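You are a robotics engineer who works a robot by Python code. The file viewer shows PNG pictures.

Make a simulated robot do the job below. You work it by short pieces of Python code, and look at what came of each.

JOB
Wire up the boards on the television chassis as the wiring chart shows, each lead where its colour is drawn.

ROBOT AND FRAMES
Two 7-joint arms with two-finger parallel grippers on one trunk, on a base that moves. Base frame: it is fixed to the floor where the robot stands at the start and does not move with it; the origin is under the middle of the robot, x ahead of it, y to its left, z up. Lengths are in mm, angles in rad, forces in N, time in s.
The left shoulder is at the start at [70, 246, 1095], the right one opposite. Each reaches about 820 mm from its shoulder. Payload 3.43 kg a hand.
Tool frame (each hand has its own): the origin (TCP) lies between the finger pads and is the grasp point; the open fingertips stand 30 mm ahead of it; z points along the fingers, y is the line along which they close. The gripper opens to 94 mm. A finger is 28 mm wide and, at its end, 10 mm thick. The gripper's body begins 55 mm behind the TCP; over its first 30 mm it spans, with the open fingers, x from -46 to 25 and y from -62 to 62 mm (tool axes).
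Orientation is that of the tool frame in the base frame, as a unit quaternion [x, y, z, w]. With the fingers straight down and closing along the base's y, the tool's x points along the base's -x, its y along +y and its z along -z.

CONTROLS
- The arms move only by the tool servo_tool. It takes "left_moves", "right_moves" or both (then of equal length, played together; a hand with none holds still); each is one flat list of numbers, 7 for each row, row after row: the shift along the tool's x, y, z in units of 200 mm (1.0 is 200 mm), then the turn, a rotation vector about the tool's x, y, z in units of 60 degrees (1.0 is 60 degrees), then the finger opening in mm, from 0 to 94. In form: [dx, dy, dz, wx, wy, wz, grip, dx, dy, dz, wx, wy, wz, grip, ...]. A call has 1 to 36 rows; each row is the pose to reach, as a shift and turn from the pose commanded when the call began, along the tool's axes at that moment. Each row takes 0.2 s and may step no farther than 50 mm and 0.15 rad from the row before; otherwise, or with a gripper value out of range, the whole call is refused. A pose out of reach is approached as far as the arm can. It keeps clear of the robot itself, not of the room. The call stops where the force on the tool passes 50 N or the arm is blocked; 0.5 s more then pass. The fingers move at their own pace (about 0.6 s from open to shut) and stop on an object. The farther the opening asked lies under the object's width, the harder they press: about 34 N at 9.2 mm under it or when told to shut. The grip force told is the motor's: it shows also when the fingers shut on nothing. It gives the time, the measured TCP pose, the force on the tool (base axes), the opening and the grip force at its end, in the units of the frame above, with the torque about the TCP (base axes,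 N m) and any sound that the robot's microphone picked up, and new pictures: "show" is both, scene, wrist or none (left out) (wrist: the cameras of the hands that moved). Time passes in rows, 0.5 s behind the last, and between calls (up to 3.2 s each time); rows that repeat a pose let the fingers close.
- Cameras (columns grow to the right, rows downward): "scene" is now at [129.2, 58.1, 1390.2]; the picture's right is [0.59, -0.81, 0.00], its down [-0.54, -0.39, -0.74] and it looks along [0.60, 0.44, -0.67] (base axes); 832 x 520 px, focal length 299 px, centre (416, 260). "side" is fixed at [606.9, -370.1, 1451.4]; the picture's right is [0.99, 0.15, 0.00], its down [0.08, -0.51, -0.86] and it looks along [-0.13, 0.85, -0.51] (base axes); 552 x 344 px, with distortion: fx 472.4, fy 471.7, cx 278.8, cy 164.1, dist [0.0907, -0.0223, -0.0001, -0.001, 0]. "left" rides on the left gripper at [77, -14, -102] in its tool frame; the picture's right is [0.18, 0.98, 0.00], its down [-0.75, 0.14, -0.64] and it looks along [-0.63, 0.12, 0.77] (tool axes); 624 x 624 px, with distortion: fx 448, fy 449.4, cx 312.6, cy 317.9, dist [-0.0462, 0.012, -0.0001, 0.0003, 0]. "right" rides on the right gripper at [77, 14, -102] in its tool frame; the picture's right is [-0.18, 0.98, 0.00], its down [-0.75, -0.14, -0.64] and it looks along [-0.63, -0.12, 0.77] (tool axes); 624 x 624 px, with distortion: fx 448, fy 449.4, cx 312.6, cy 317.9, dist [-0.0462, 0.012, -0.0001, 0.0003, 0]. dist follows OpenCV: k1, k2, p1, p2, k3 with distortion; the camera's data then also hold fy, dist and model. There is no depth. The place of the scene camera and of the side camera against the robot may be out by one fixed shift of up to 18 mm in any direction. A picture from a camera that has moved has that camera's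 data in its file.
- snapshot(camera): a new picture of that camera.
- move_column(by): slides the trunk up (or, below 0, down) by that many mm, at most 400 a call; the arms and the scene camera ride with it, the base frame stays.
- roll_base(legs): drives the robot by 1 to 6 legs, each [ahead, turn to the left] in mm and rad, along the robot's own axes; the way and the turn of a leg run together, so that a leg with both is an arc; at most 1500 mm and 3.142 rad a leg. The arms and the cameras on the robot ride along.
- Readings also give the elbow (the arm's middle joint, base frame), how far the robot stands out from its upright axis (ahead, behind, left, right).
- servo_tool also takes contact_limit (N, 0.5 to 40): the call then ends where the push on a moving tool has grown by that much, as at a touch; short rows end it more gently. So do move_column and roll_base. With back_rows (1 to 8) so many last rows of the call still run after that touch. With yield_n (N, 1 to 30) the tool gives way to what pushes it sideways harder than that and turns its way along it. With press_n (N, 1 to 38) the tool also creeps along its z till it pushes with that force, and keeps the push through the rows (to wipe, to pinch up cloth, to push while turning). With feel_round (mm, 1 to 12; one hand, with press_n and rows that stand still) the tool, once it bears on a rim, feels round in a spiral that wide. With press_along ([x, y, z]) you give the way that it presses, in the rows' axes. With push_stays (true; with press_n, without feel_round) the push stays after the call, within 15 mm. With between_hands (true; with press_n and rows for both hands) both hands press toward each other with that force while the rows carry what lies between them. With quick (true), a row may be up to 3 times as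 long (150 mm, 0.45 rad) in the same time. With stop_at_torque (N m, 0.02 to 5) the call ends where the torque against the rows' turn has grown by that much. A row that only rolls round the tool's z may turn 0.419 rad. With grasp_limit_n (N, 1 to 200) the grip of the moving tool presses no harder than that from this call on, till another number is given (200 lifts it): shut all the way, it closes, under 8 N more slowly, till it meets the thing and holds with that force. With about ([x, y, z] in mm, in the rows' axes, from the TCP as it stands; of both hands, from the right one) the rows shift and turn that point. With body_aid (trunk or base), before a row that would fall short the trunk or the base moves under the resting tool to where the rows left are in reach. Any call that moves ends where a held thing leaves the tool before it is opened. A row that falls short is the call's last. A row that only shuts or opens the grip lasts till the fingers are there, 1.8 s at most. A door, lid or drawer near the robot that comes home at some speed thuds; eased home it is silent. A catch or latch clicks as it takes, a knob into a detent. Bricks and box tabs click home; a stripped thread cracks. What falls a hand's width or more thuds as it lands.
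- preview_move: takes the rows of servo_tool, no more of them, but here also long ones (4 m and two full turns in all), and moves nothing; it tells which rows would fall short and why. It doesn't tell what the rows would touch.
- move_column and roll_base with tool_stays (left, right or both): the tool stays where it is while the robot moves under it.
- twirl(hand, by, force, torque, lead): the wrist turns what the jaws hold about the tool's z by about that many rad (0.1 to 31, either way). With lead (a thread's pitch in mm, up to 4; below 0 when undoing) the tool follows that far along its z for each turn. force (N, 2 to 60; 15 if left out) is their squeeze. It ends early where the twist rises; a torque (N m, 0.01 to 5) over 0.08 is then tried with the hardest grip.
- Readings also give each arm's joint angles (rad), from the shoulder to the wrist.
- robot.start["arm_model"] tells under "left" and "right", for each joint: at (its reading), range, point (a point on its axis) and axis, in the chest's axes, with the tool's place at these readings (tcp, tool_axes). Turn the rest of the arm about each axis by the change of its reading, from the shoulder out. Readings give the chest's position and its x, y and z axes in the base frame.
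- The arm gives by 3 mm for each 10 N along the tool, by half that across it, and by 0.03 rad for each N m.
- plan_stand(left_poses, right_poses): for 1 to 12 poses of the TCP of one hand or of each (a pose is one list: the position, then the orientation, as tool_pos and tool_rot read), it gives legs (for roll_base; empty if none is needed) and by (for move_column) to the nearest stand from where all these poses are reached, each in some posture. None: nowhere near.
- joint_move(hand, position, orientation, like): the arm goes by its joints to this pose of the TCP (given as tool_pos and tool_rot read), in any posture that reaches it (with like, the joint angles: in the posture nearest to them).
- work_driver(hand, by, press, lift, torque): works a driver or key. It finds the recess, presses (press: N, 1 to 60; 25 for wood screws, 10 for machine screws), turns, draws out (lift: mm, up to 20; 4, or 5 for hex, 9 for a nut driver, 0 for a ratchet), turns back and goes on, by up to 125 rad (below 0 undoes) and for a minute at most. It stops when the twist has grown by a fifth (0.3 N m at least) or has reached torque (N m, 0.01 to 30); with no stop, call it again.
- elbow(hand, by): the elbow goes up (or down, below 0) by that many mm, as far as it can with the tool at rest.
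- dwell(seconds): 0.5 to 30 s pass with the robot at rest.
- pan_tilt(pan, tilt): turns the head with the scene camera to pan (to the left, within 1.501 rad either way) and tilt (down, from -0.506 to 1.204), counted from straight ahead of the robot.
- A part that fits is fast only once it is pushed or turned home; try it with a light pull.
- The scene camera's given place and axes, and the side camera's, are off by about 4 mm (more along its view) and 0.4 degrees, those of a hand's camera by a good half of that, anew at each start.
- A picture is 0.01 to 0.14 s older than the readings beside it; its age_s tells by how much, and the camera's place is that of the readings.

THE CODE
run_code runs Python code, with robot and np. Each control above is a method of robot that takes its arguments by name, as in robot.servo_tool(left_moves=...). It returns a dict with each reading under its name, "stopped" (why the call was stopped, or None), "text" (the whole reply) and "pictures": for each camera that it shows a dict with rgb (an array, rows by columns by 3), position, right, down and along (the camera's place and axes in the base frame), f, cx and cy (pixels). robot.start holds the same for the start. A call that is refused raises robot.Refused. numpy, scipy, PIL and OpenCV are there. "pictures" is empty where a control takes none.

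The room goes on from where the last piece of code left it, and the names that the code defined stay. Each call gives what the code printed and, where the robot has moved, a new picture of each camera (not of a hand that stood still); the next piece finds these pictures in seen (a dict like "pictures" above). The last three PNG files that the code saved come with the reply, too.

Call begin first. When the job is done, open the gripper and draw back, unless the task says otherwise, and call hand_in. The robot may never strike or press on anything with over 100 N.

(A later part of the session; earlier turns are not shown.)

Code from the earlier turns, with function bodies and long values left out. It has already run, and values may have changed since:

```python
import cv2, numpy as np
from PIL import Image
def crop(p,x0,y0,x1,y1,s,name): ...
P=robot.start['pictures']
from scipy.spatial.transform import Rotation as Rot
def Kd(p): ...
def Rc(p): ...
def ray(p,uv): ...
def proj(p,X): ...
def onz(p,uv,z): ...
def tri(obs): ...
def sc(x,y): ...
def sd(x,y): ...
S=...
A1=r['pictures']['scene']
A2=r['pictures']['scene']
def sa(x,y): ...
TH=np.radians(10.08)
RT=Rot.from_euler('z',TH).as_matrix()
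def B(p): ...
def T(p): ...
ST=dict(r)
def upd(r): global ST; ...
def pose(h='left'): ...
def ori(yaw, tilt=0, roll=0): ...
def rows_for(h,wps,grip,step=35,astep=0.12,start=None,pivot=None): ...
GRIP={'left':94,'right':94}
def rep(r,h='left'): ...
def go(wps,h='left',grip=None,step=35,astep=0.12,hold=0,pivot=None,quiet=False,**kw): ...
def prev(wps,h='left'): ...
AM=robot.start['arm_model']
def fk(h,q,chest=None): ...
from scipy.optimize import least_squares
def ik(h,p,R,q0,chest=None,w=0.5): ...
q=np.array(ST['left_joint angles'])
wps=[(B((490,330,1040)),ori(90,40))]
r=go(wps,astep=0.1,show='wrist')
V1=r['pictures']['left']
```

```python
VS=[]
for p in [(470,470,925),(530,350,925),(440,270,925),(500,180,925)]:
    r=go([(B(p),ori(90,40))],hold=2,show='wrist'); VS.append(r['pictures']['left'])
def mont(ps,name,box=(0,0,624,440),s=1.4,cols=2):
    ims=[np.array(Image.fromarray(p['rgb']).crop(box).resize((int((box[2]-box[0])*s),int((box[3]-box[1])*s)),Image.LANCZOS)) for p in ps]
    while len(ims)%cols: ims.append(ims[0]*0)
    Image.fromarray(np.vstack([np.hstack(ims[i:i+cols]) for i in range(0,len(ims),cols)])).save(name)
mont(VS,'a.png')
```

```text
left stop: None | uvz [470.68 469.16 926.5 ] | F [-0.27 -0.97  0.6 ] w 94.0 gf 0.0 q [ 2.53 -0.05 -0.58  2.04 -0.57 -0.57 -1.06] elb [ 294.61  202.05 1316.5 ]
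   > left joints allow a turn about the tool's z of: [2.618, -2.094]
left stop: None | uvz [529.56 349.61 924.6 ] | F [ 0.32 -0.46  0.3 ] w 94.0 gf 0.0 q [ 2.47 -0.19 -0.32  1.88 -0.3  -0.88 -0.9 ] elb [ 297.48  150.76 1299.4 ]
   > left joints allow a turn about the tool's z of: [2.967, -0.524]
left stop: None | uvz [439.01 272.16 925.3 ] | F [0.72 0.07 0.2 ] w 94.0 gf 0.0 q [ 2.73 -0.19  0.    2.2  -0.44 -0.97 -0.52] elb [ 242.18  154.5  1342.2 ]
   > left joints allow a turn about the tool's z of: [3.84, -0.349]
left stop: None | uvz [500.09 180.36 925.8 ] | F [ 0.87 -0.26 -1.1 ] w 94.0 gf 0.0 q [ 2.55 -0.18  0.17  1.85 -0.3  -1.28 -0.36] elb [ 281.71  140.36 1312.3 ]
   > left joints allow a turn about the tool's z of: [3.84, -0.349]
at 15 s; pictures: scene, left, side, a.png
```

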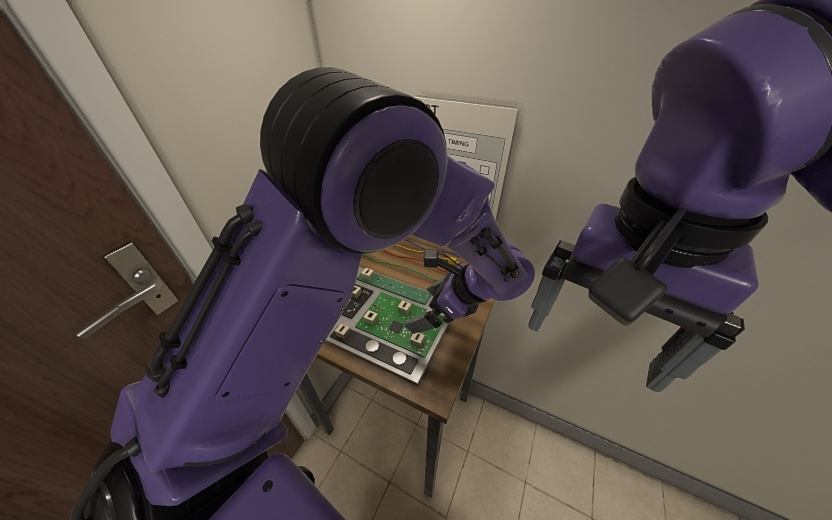

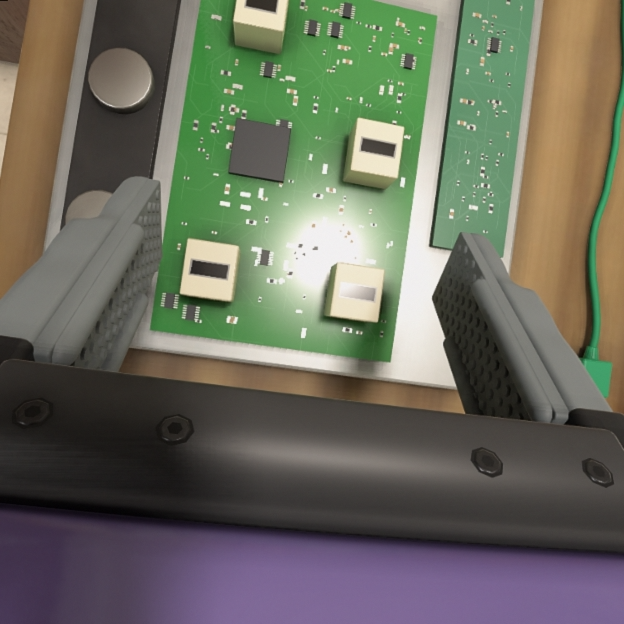

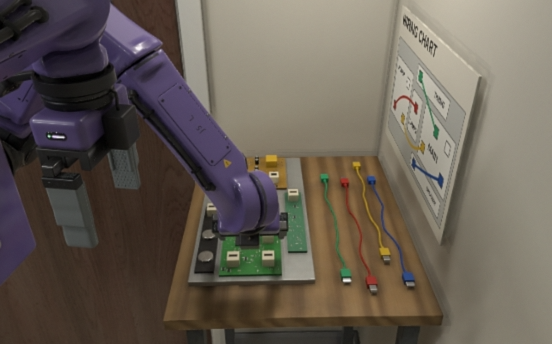

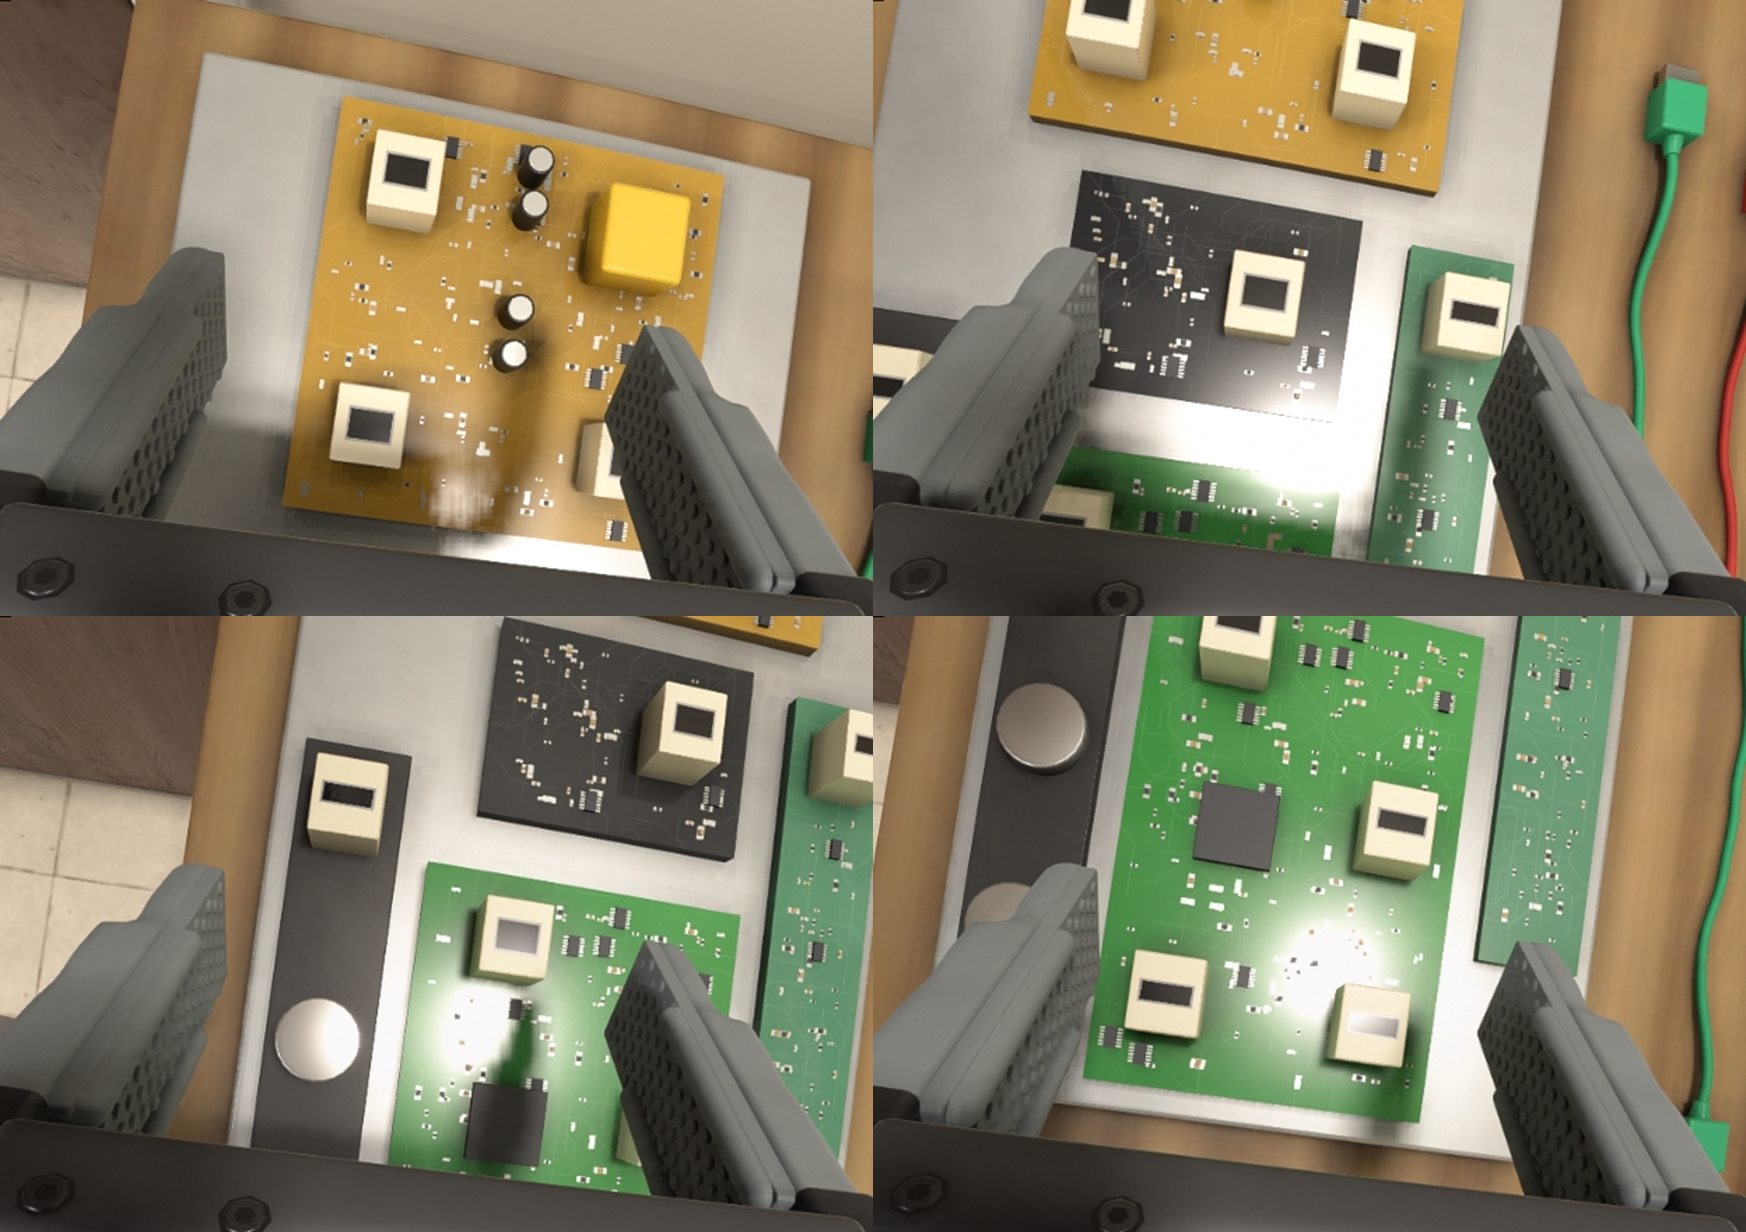

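```python
for p in [(680,140,900),(690,450,900)]:
    r=go([(B((p[0],p[1],930)),ori(90,40)),(B(p),ori(90,40))],hold=2,show='wrist'); VS.append(r['pictures']['left'])
mont(VS[-2:],'a.png')
def ortho(p,c,z,half=(25,25),s=10):
    us=np.arange(-half[0],half[0],1/s)+c[0]; vs=-np.arange(-half[1],half[1],1/s)+c[1]
    U,V=np.meshgrid(us,vs); X=np.stack([U.ravel(),V.ravel(),np.full(U.size,z)],1)@RT.T
    cc=(X-p['position'])@Rc(p); K,d=Kd(p)
    x,y=cc[:,0]/cc[:,2],cc[:,1]/cc[:,2]; r2=x*x+y*y; k=1+d[0]*r2+d[1]*r2*r2
    xd=x*k+2*d[2]*x*y+d[3]*(r2+2*x*x); yd=y*k+d[2]*(r2+2*y*y)+2*d[3]*x*y
    mx=(K[0,0]*xd+K[0,2]).reshape(U.shape).astype(np.float32); my=(K[1,1]*yd+K[1,2]).reshape(U.shape).astype(np.float32)
    return cv2.remap(p['rgb'],mx,my,cv2.INTER_CUBIC)
def grid(im,c,half,s,step=10):
    im=im.copy()
    for u in np.arange(np.ceil((c[0]-half[0])/step)*step,c[0]+half[0],step):
        x=int(round((u-c[0]+half[0])*s)); cv2.line(im,(x,0),(x,10),(0,0,255),1); cv2.putText(im,str(int(u)),(x-12,22),0,0.4,(0,0,255),1)
    for v in np.arange(np.ceil((c[1]-half[1])/step)*step,c[1]+half[1],step):
        y=int(round((c[1]+half[1]-v)*s)); cv2.line(im,(0,y),(10,y),(0,0,255),1); cv2.putText(im,str(int(v)),(12,y+4),0,0.4,(0,0,255),1)
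    return im
Image.fromarray(grid(ortho(VS[-2],(720,185),834,(85,65),8),(720,185),(85,65),8)).save('b.png')
Image.fromarray(grid(ortho(VS[-1],(720,515),834,(85,65),8),(720,515),(85,65),8)).save('c.png')
```

```text
left stop: None | uvz [680.34 139.07 900.3 ] | F [ 0.95 -0.37 -0.4 ] w 94.0 gf 0.1 q [ 1.85 -0.17  0.06  0.67 -0.09 -1.8  -0.49] elb [ 380.71  129.87 1147.2 ]
   > left joints allow a turn about the tool's z of: [2.793, -3.665]
left stop: None | uvz [689.23 449.61 899.5 ] | F [-0.78 -0.37 -0.1 ] w 94.0 gf 0.1 q [ 2.    0.33 -0.12  0.9  -0.46 -1.29 -0.98] elb [ 384.8   278.04 1181.1 ]
   > left joints allow a turn about the tool's z of: [2.269, -4.363]
at 20 s; pictures: scene, left, side, a.png, b.png, c.png
```

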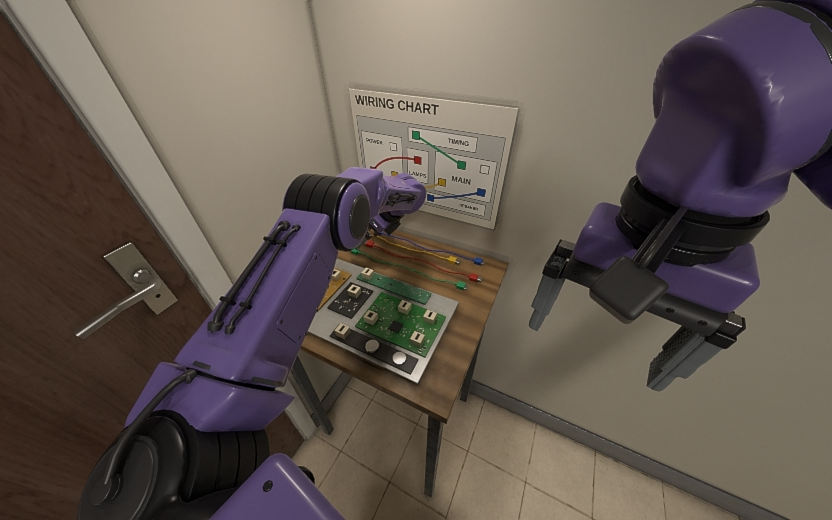

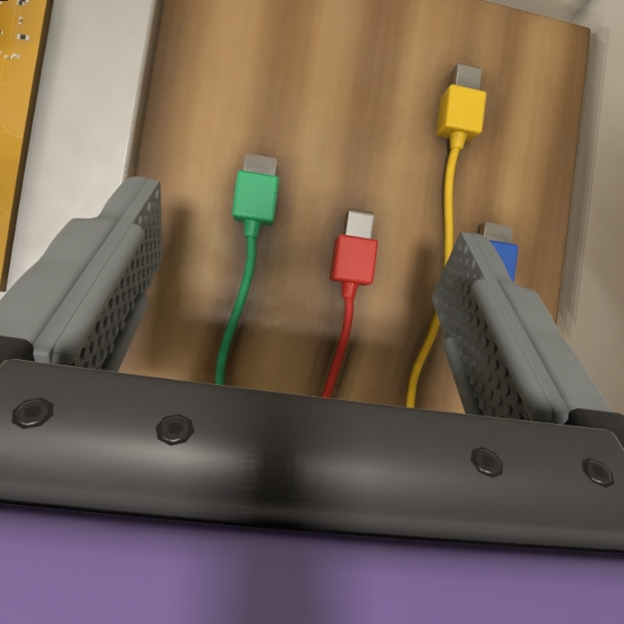

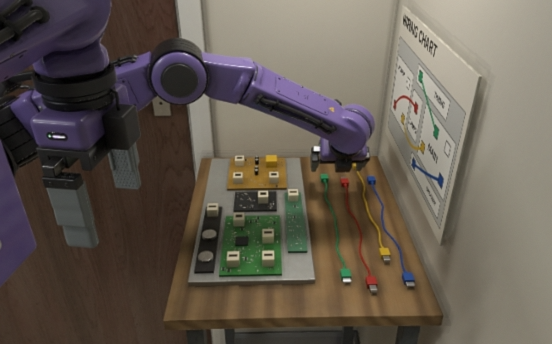

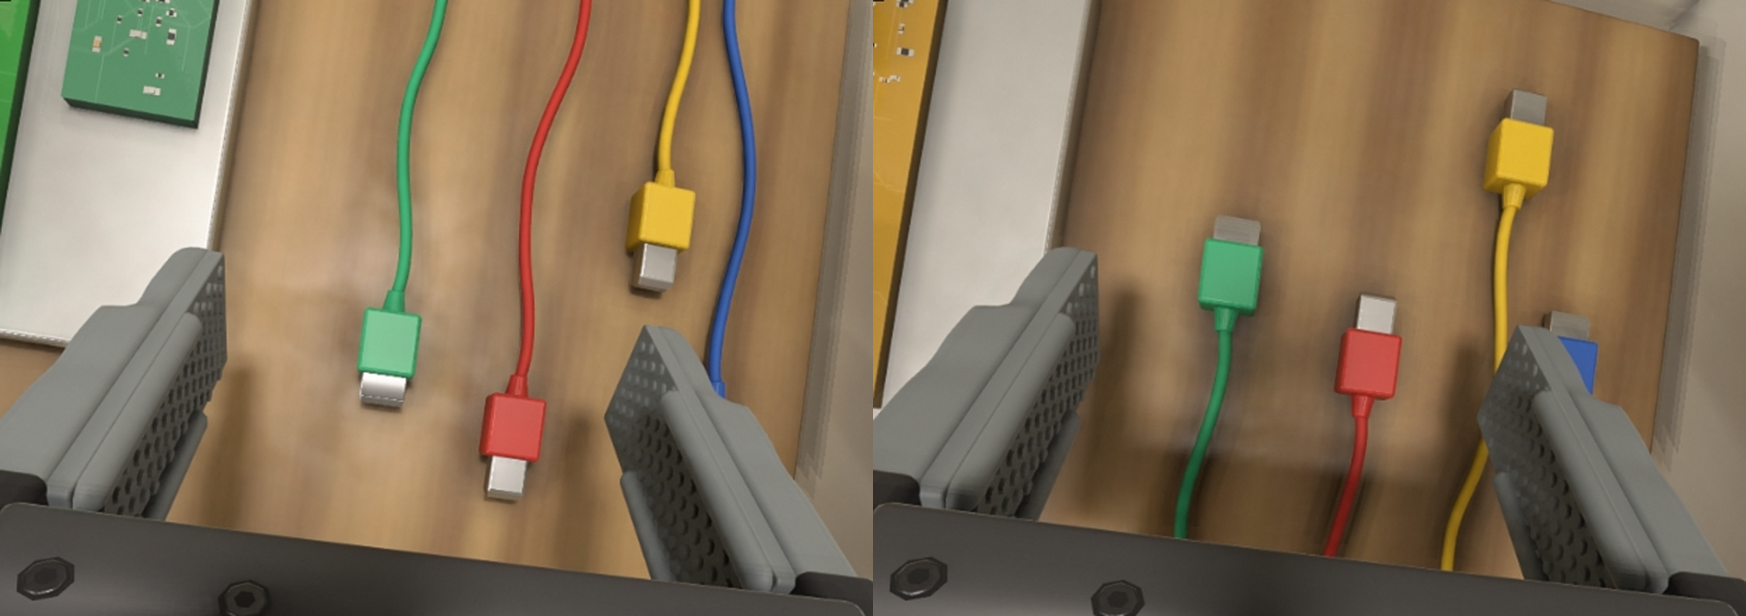

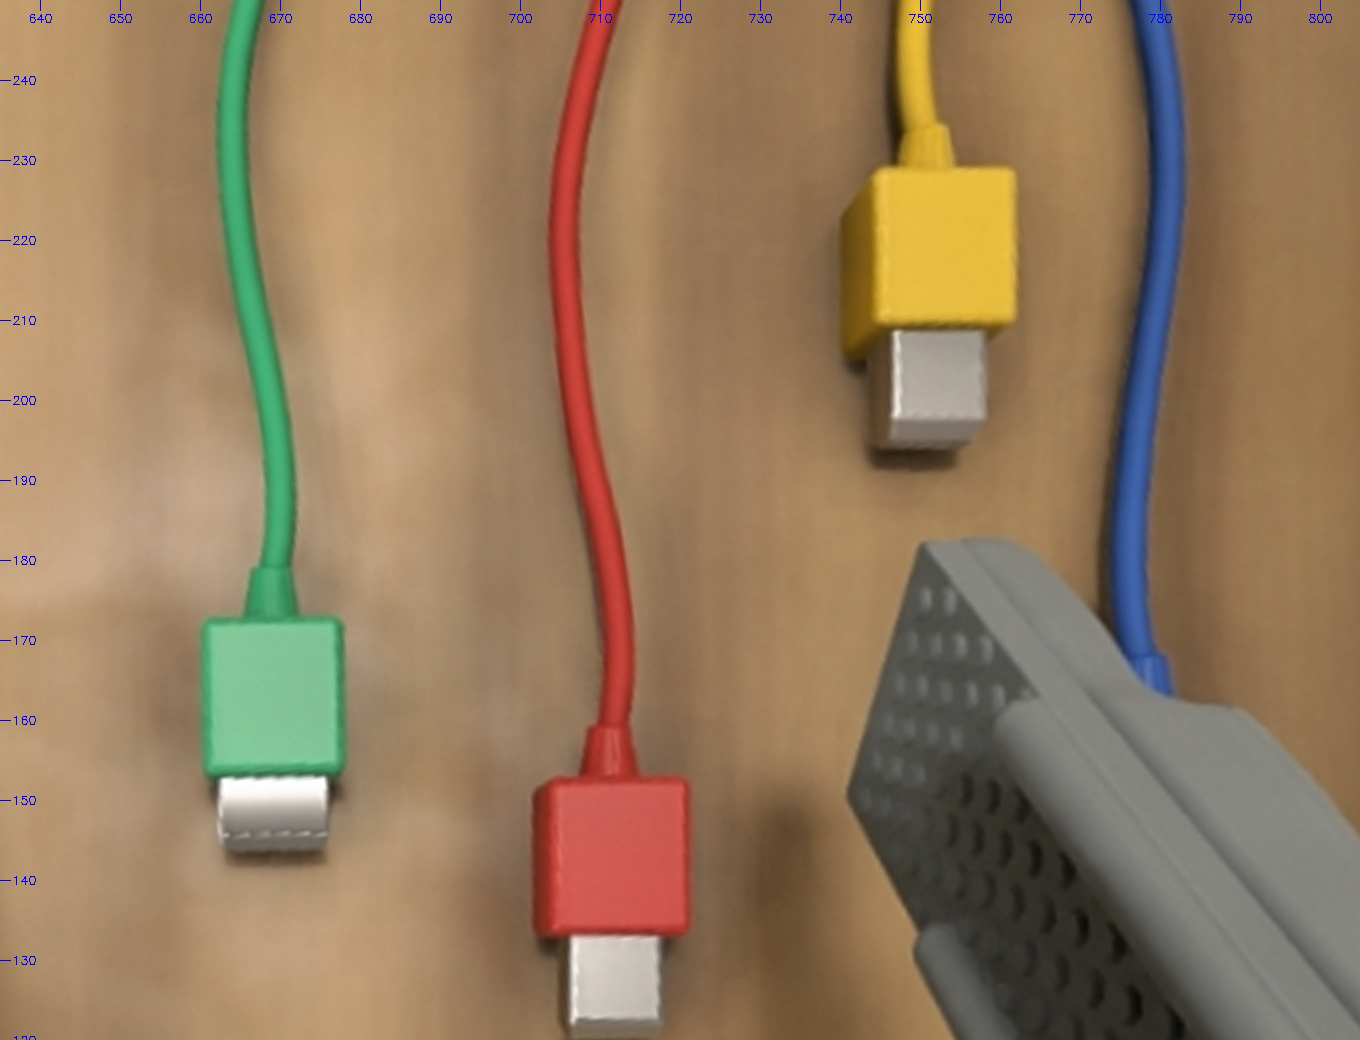

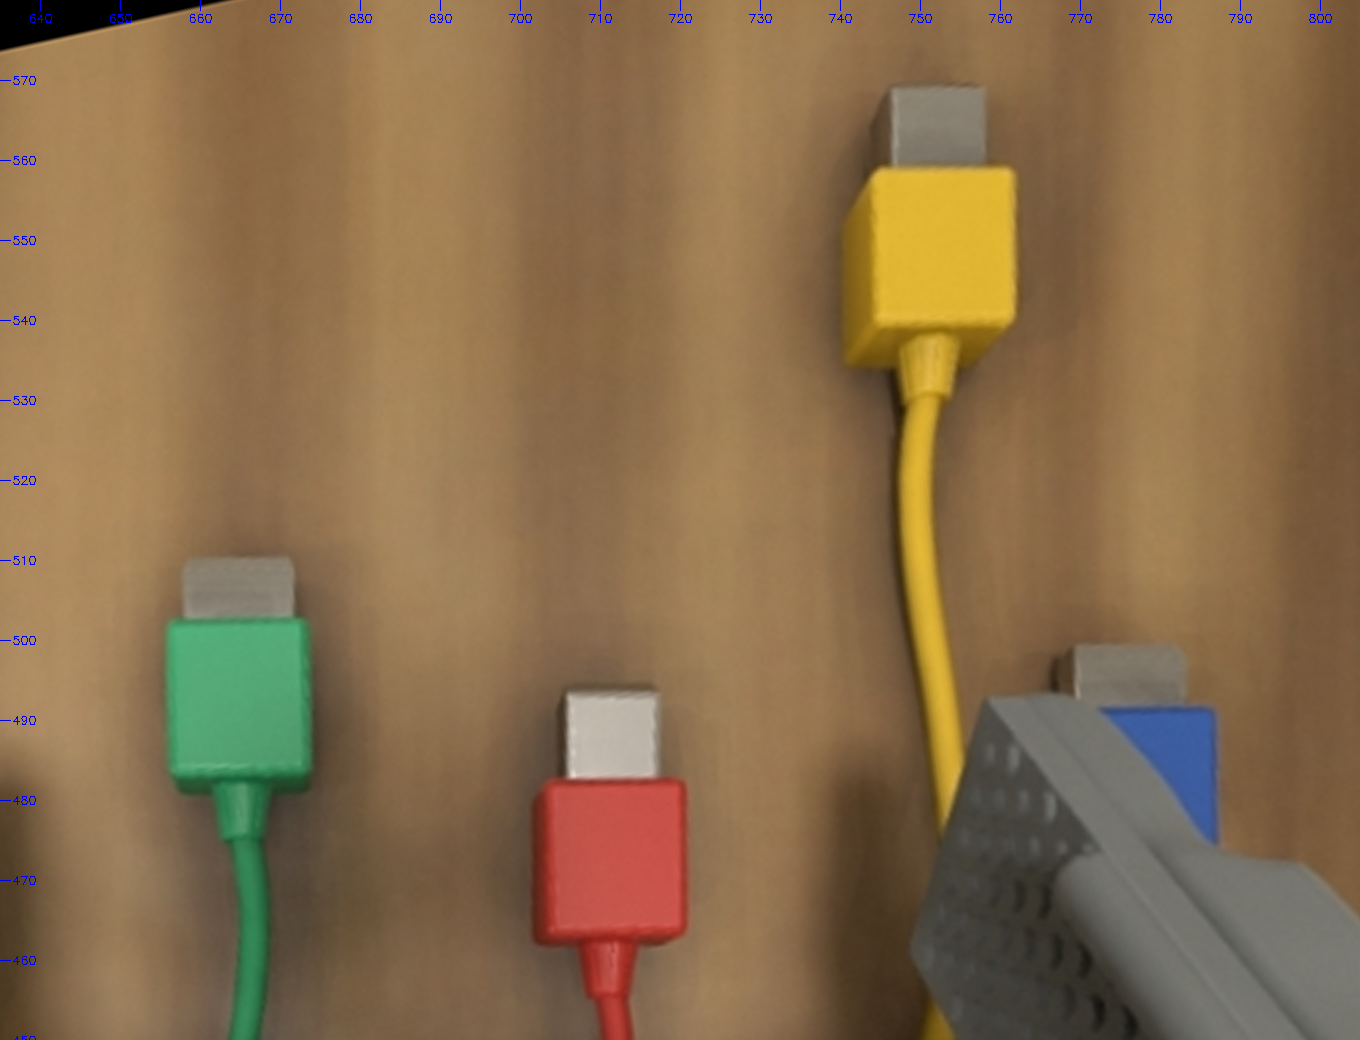

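```python
r=go([(B((620,400,960)),ori(90,30))],quiet=True)
r=go([(B((560,360,960)),ori(90,0))],hold=2,show='wrist'); VS.append(r['pictures']['left'])
r=go([(B((520,360,960)),ori(180,15))],hold=2,show='wrist'); VS.append(r['pictures']['left'])
prev([(B((520,380,940)),ori(265,15)),(B((520,380,930)),ori(270,40))])
r=go([(B((520,380,940)),ori(265,15)),(B((520,380,930)),ori(270,40))],hold=2,show='wrist'); VS.append(r['pictures']['left'])
r=go([(B((470,280,930)),ori(270,40))],hold=2,show='wrist'); VS.append(r['pictures']['left'])
mont(VS[-4:],'a.png')
```

```text
left stop: None | uvz [560.2 359.7 960.9] | F [-0.06  0.21  0.  ] w 94.0 gf 0.0 q [ 2.74  0.66 -0.09  1.64 -0.29 -1.25 -1.08] elb [ 257.15  385.54 1292.5 ]
   > left joints allow a turn about the tool's z of: [2.443, -4.887]
left stop: None | uvz [520.22 359.3  959.6 ] | F [ 0.93 -0.47 -1.  ] w 94.0 gf 0.1 q [ 2.6   0.26 -0.38  1.61  0.32 -1.41  0.17] elb [ 288.48  281.86 1316.  ]
   > left joints allow a turn about the tool's z of: [4.189, -3.316]
every row is in reach
left stop: None | uvz [519.03 380.63 930.7 ] | F [ 0.27 -0.76 -0.4 ] w 94.0 gf 0.0 q [ 2.58  0.58 -0.56  1.54  0.93 -1.52  1.19] elb [ 286.95  372.63 1282.5 ]
   > left joints allow a turn about the tool's z of: [4.712, -1.92]
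left stop: None | uvz [470.07 281.17 926.7 ] | F [ 0.63  0.7  -0.7 ] w 94.0 gf 0.0 q [ 2.73  0.39 -0.52  1.97  0.95 -1.23  1.05] elb [ 261.18  329.37 1326.7 ]
   > left joints allow a turn about the tool's z of: [4.363, -2.094]
at 32 s; pictures: scene, left, side, a.png
```

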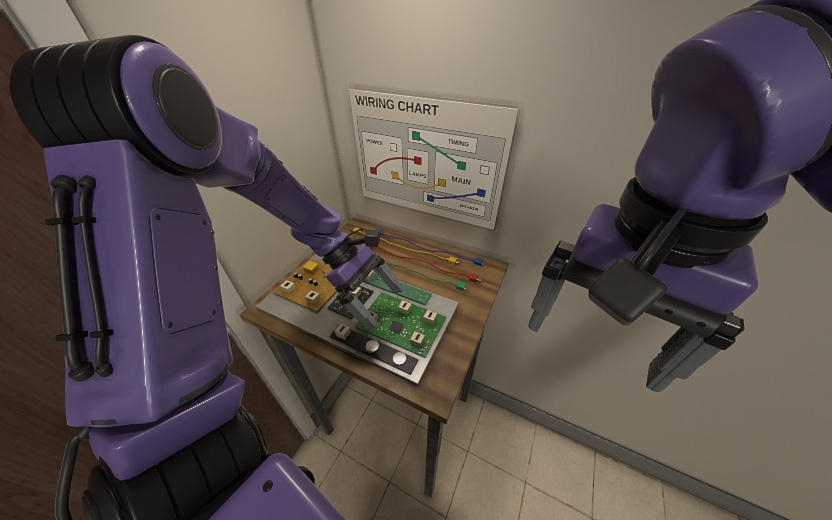

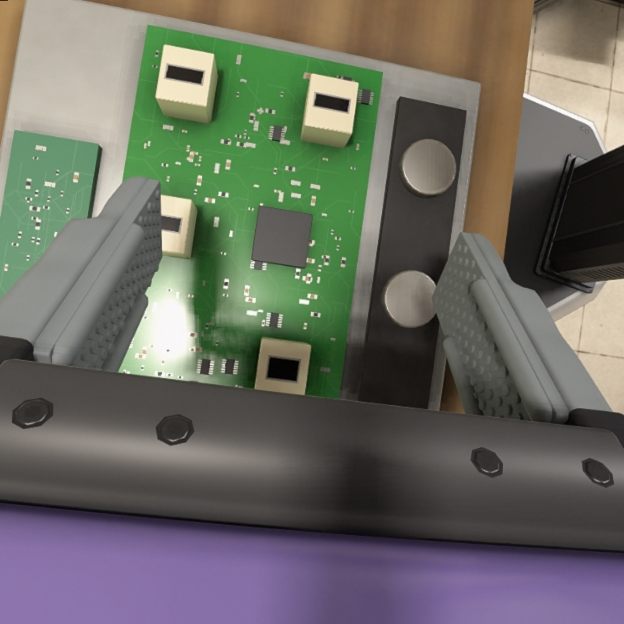

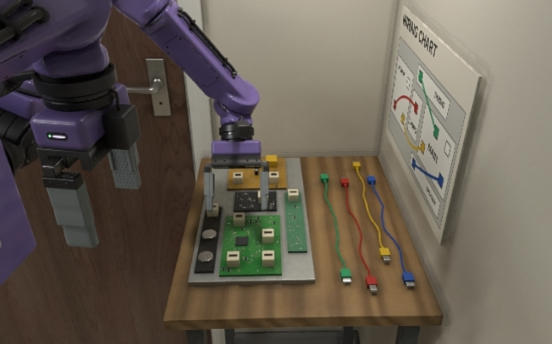

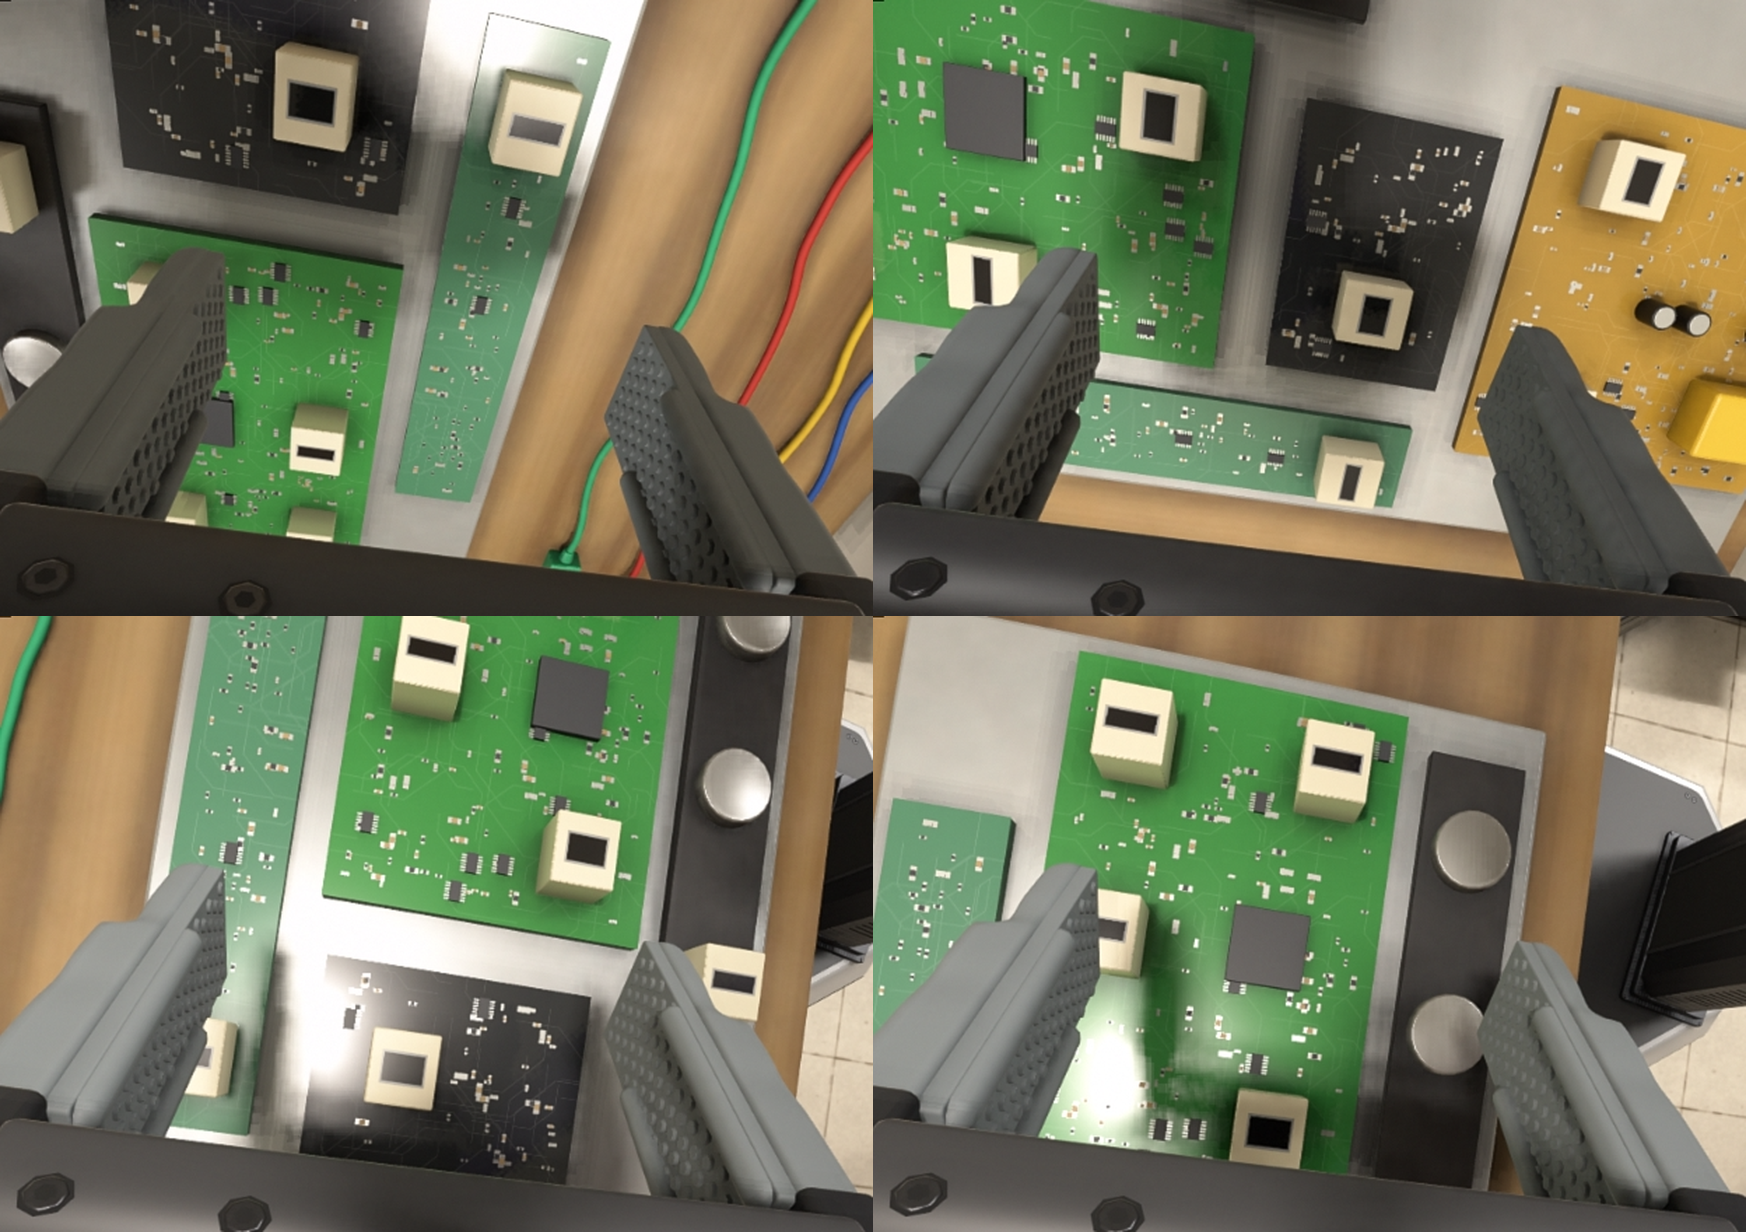

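```python
SOCK={'pw_red':(455.6,545.8),'pw_yel':(455.8,466.2),'pw_no':(539.9,466.7),'lamp':(515.7,387.9),'timing':(581.8,392.3),'m_yel':(465.4,308.1),'m_grn':(525.1,253.9),'m_no':(524.7,189),'m_blue':(461.6,189.7),'speaker':(398,313)}
views=[V1]+VS+[P['left']]
from scipy import ndimage as ndi
def slot(p,c,z=860):
    uv=proj(p,B((c[0],c[1],z)))
    if not(15<uv[0]<609 and 15<uv[1]<385): return None
    im=ortho(p,c,z,(16,16),8); g=im[...,0].astype(float)
    top=np.percentile(g[40:-40,40:-40],75); ctr=np.median(g[118:138,108:148])
    if top-ctr<35: return None
    m=g<(top*0.75+ctr*0.25) if ctr<110 else g<(top+ctr)/2
    lab,n=ndi.label(m); l=lab[128,128]
    if l==0: return None
    mm=ndi.binary_fill_holes(lab==l); ys,xs=np.nonzero(mm)
    (cx,cy),(w,h),a=cv2.minAreaRect(np.c_[xs,ys].astype(np.float32))
    if w<h: w,h,a=h,w,a-90
    if not(11<w/8<19 and 4<h/8<12) or mm.sum()/(w*h)<0.9: return None
    u=c[0]-16+xs.mean()/8; v=c[1]+16-ys.mean()/8
    return u,v,w/8,h/8,(a+90)%180-90
OBS=[]
for k,c in SOCK.items():
    for i,p in enumerate(views):
        s=slot(p,c)
        if s: OBS.append((k,i,proj(p,B((s[0],s[1],860))))); print(k,i,np.array(s))
def corr(p,x):
    q=dict(p); R=Rc(p); q['position']=p['position']+R@x[:3]; R2=R@Rot.from_rotvec(x[3:6]/1000).as_matrix()
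    q['right'],q['down'],q['along']=R2.T; return q
names=[k for k in SOCK if any(o[0]==k for o in OBS)]
def res(x):
    cv=[corr(p,x[:6]) for p in views]; out=[]
    for k,i,uv in OBS:
        j=names.index(k); out+=list(proj(cv[i],B((x[7+2*j],x[8+2*j],x[6])))-uv)
    return np.r_[out,x[:3]/2*0.5,x[3:6]/4*0.5]
x0=np.r_[np.zeros(6),860,np.ravel([SOCK[k] for k in names])]
s=least_squares(res,x0); print(s.x[:7],np.sqrt(np.mean(s.fun[:-6]**2)),np.sqrt(np.mean(res(x0)[:-6]**2)))
print(np.sqrt(np.diag(np.linalg.inv(s.jac.T@s.jac)))[:9]*0.5)
for j,k in enumerate(names): print(k,s.x[7+2*j:9+2*j])
for (k,i,uv),e in zip(OBS,s.fun[:-6].reshape(-1,2)): print(k,i,e,end=' | ')
```

```text
pw_red 1 [456.32 547.5   13.88  10.12   0.  ]
pw_red 11 [456.68 546.27  14.12  10.25   0.  ]
pw_yel 0 [456.42 466.58  13.75  10.     0.  ]
pw_yel 1 [456.4  467.84  14.26  10.35  -0.59]
pw_yel 8 [457.34 465.25  14.    10.28  -0.73]
pw_yel 11 [456.75 466.59  13.88  10.25   0.  ]
pw_no 0 [540.89 466.67  13.88  10.     0.  ]
pw_no 2 [540.51 466.73  13.62   9.88   0.  ]
pw_no 11 [541.64 466.69  14.    10.25   0.  ]
lamp 0 [516.23 387.3   14.    10.12   0.  ]
lamp 2 [515.98 387.56  14.    10.25   0.  ]
lamp 3 [515.43 386.8   13.88  10.12   0.  ]
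lamp 7 [515.35 388.45  14.    10.5    0.  ]
lamp 8 [517.69 386.17  14.    10.38   0.  ]
lamp 9 [520.8  388.98  13.88  10.38   0.  ]
lamp 11 [516.8  386.86  13.88  10.25   0.  ]
timing 0 [582.9  392.35  16.12   6.5    0.  ]
timing 2 [582.62 392.71  16.12   6.5    0.  ]
timing 7 [581.89 393.4   16.56   6.95  -0.82]
timing 8 [584.52 391.67  16.5    6.87   0.  ]
timing 11 [583.86 391.86  16.38   6.75   0.  ]
m_yel 0 [466.46 307.34  14.25  10.37   0.  ]
m_yel 3 [466.31 307.75  13.5    9.25   0.  ]
m_yel 8 [468.35 306.21  14.08  10.28  -0.6 ]
m_yel 9 [471.64 309.44  14.    10.5    0.  ]
m_yel 10 [471.24 309.98  14.13  10.47  -0.67]
m_yel 11 [466.73 306.72  13.5    9.5    0.  ]
m_grn 4 [526.15 252.56  16.12   6.5    0.  ]
m_grn 7 [525.35 253.07  16.25   6.62   0.  ]
m_grn 9 [531.13 254.96  16.     6.37   0.  ]
m_grn 11 [526.94 251.83  16.25   6.88   0.  ]
m_no 10 [530.57 191.85  16.25   6.62   0.  ]
m_no 11 [527.09 186.7   16.5    6.87   0.  ]
m_blue 4 [461.77 188.1   16.25   6.75   0.  ]
m_blue 10 [466.5  191.76  16.12   6.62   0.  ]
m_blue 11 [461.91 186.89  16.12   6.62   0.  ]
[  2.52  -0.94   2.71  -0.84  -2.11   3.16 857.23] 0.8160571080290088 4.36755588085722
[0.18 0.18 0.26 0.81 0.73 0.74 0.19 0.2  0.21]
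pw_red [458.83 548.8 ]
pw_yel [458.38 468.52]
pw_no [543.3  468.03]
lamp [518.22 388.2 ]
timing [584.85 393.22]
m_yel [468.63 308.71]
m_grn [528.29 253.51]
m_no [527.94 190.  ]
m_blue [463.7  189.76]
pw_red 1 [-0.1  -0.04] | pw_red 11 [-0.05  0.14] | pw_yel 0 [-0.66 -1.08] | pw_yel 1 [-0.87  1.05] | pw_yel 8 [0.83 1.65] | pw_yel 11 [-0.72 -0.2 ] | pw_no 0 [-0.13 -0.63] | pw_no 2 [ 0.19 -0.11] | pw_no 11 [-0.96 -0.2 ] | lamp 0 [-0.46  0.06] | lamp 2 [-0.65  1.32] | lamp 3 [ 0.3  -1.06] | lamp 7 [ 0.76 -0.82] | lamp 8 [-0.87  0.62] | lamp 9 [0.58 0.83] | lamp 11 [-1.09 -0.1 ] | timing 0 [-0.48 -0.24] | timing 2 [-0.75  0.98] | timing 7 [ 1.21 -1.57] | timing 8 [-1.09  0.03] | timing 11 [-0.65 -0.59] | m_yel 0 [ 0.31 -0.37] | m_yel 3 [-0.34  0.15] | m_yel 8 [-0.22  1.08] | m_yel 9 [0.83 0.8 ] | m_yel 10 [ 0.93 -0.32] | m_yel 11 [-0.42  1.12] | m_grn 4 [-1.04  0.17] | m_grn 7 [ 1.61 -1.35] | m_grn 9 [ 0.34 -0.23] | m_grn 11 [-0.44  0.47] | m_no 10 [ 0.43 -0.73] | m_no 11 [1.5  0.16] | m_blue 4 [-0.74 -1.06] | m_blue 10 [ 0.68 -1.61] | m_blue 11 [1.15 1.65] |
at 32 s; pictures: none, as the robot has not moved
```

```python
CAL=s.x[:6].copy(); ZS=s.x[6]
for j,k in enumerate(names): SOCK[k]=tuple(s.x[7+2*j:9+2*j])
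def C(p): return corr(p,CAL)
def shot(h='left'):
    r=robot.snapshot(camera=h); return r['pictures'][h]
def toolcam(p,h='left'):
    tp,R=pose(h); q=dict(p); q['position']=R.T@(p['position']-tp); q['right'],q['down'],q['along']=(R.T@Rc(p)).T; return q
pc=toolcam(C(VS[-1])); print(pc['position'],pc['along'])
im94=VS[-1]
r=go([(B((520,330,960)),ori(270,10)),(B((560,280,960)),ori(180,0))],quiet=True)
r=go([(B((660,200,940)),ori(90,0))],grip=18,hold=3,show='wrist'); im18=r['pictures']['left']
pc2=toolcam(C(im18)); print(pc2['position'],pc2['along'])
def draw(p,segs,box,s,cam=None,col=(255,0,0)):
    cam=cam or p
    im=np.array(Image.fromarray(p['rgb']).crop(box).resize((int((box[2]-box[0])*s),int((box[3]-box[1])*s)),Image.BICUBIC))
    for sg in segs:
        uv=(np.atleast_2d(proj(cam,sg))+.5-box[:2])*s-.5
        cv2.polylines(im,[np.round(uv*16).astype(np.int32)],False,col,1,cv2.LINE_AA,4)
    return im
def fing(w): return [[(14,y,0),(14,y,30),(-14,y,30),(-14,y,0)] for y in (-w/2,w/2)]
Image.fromarray(draw(im94,fing(94),(60,140,560,400),3,pc)).save('a.png')
Image.fromarray(draw(im18,fing(ST['left_width']),(160,140,460,400),4,pc2)).save('b.png')
```

```text
[ 75.76 -11.5  -98.94] [-0.63  0.12  0.76]
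left stop: None | uvz [660.55 202.01 941.3 ] | F [-0.3   0.05 -0.7 ] w 18.3 gf 0.1 q [ 2.27  0.3   0.2   1.19 -0.01 -1.32 -0.95] elb [ 354.7   271.51 1251.5 ]
   > left joints allow a turn about the tool's z of: [2.443, -4.363]
[ 74.93 -12.8  -99.11] [-0.63  0.11  0.77]
at 39 s; pictures: scene, left, side, a.png, b.png
```

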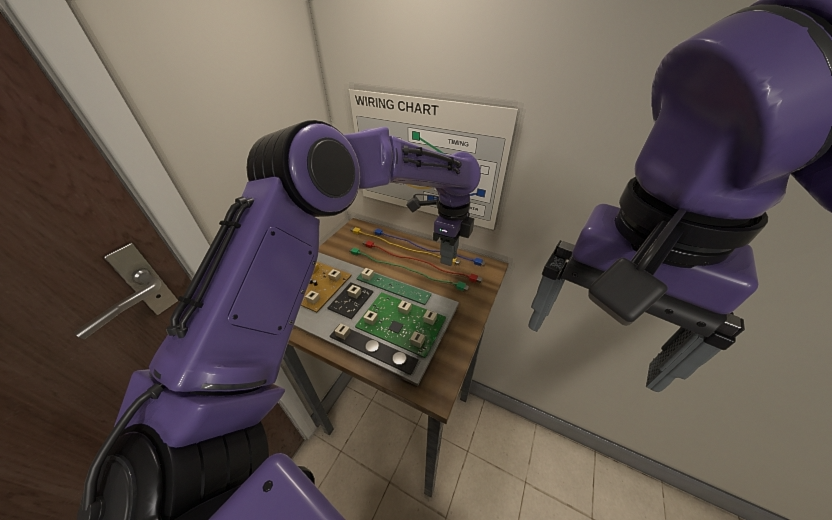

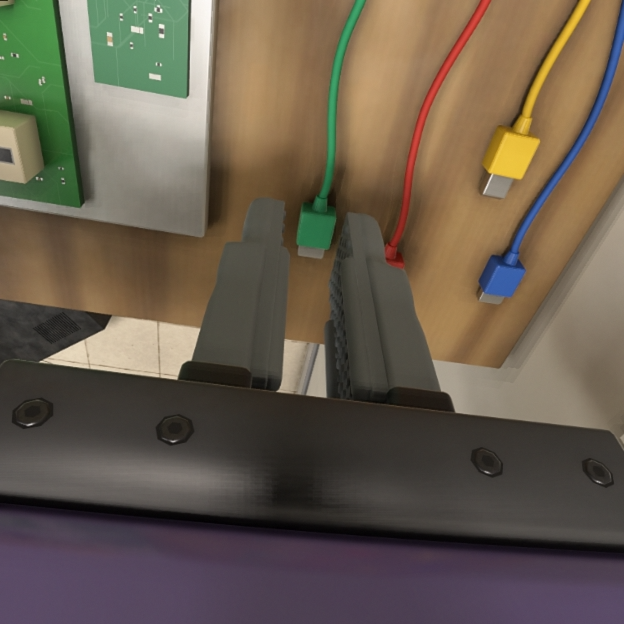

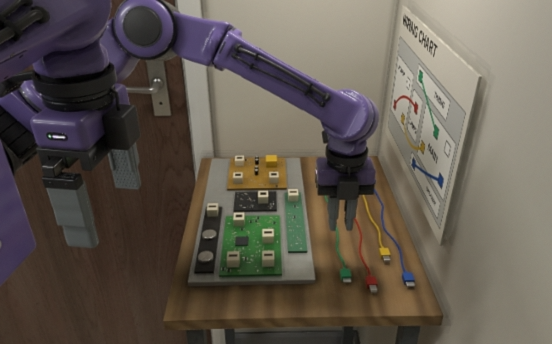

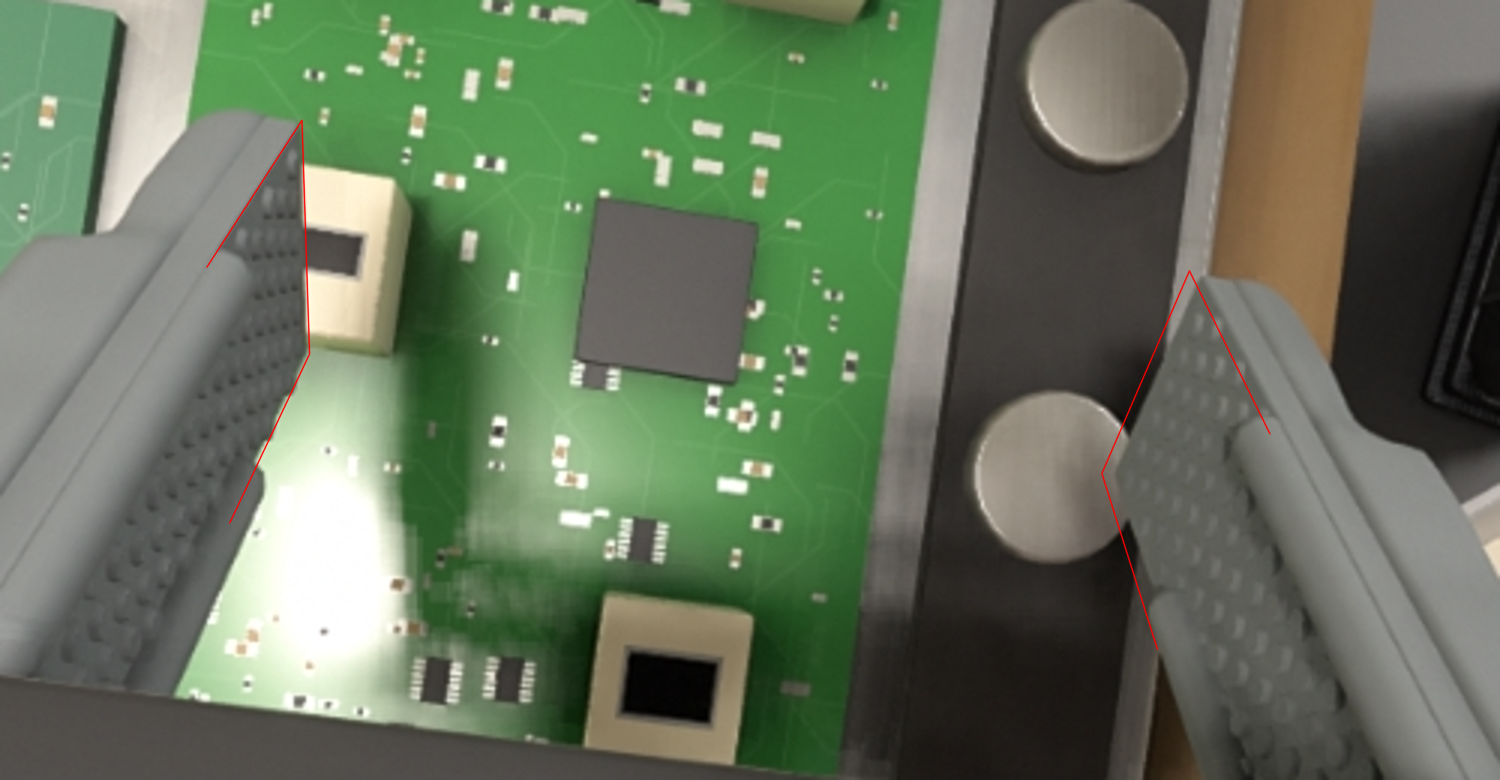

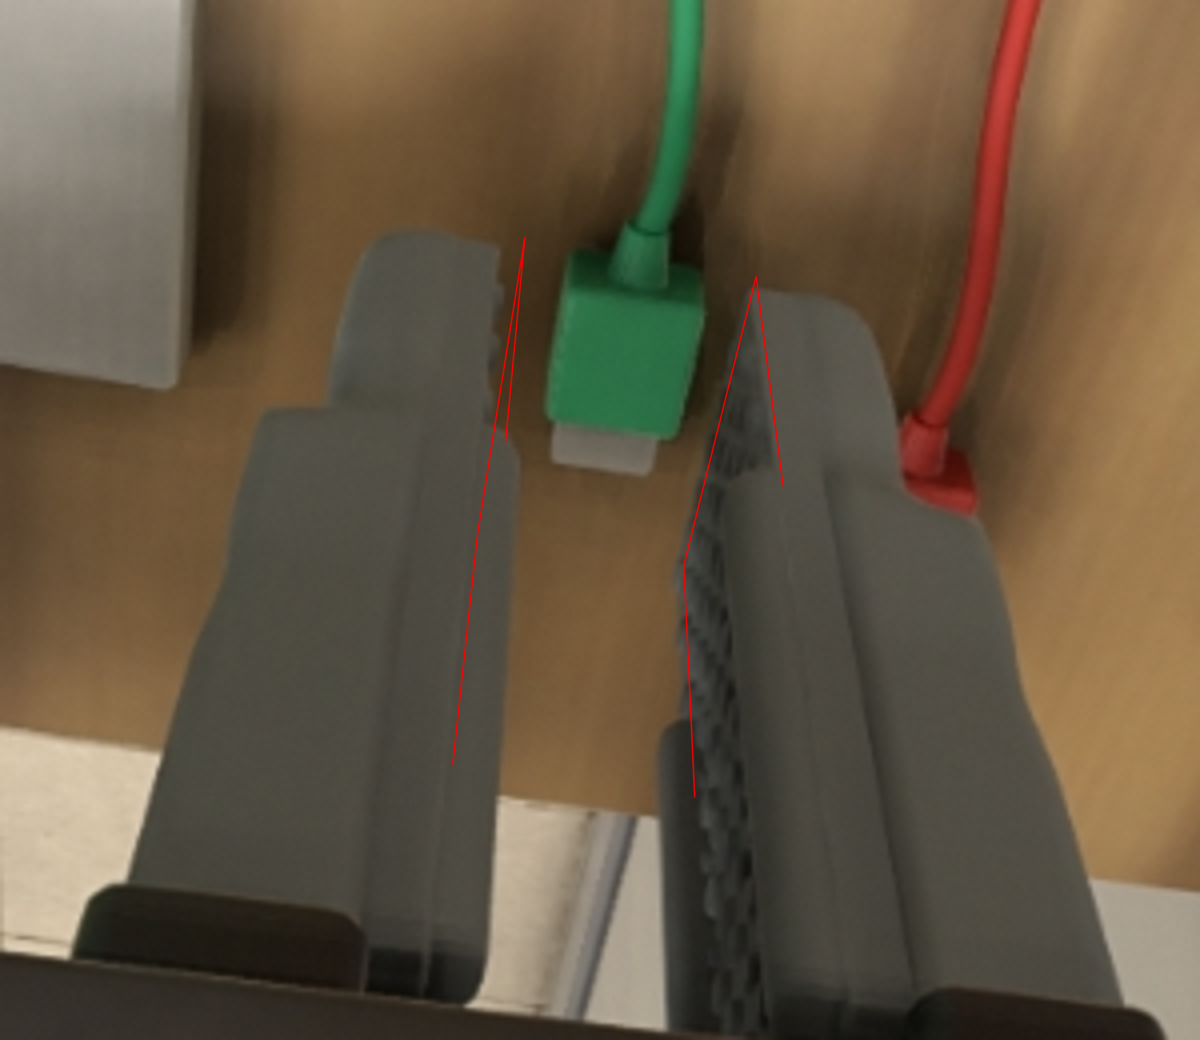

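```python
LOG=[]
_upd=upd
def upd(r):
    ST.update(r)
    if 'left' in r.get('pictures',{}):
        q=toolcam(C(r['pictures']['left'])); LOG.append((q['position'],Rc(q)))
    return r
LOG+= [(pc['position'],Rc(pc)),(pc2['position'],Rc(pc2))]
AG=47
def grasp_pose(face,yaw_cam,ztab,s1=-17.5,t1=1.5,a=None):
    # face: (u,v) of the plug's front face; yaw_cam: direction from plug toward its cable
    a=AG if a is None else a
    R=ori(yaw_cam,-a); sdir=-np.array([np.cos(np.radians(yaw_cam)),np.sin(np.radians(yaw_cam)),0])
    c1=B(np.array([face[0],face[1],ztab+t1])+s1*sdir)
    return c1-R@np.array([14,0,30.]),R
print(T(onz(C(VS[4]),proj(VS[4],B((712,133,834))),830)))
gp,gR=grasp_pose((713,131.5),90,817)
print(T(gp))
prev([(gp+[0,0,40],gR)])
r=go([(gp+[0,0,40],gR)],grip=36,hold=2,show='wrist'); G0=r['pictures']['left']
```

```text
[714.63 134.02 830.  ]
[713.   161.39 849.2 ]
every row is in reach
left stop: None | uvz [713.35 161.34 888.5 ] | F [-0.51 -1.13  0.3 ] w 36.1 gf 0.1 q [ 1.72  0.53  0.69  0.66  0.49 -1.5  -1.32] elb [ 390.31  314.74 1111.2 ]
   > left joints allow a turn about the tool's z of: [1.745, -4.363]
at 41 s; pictures: scene, left, side
```

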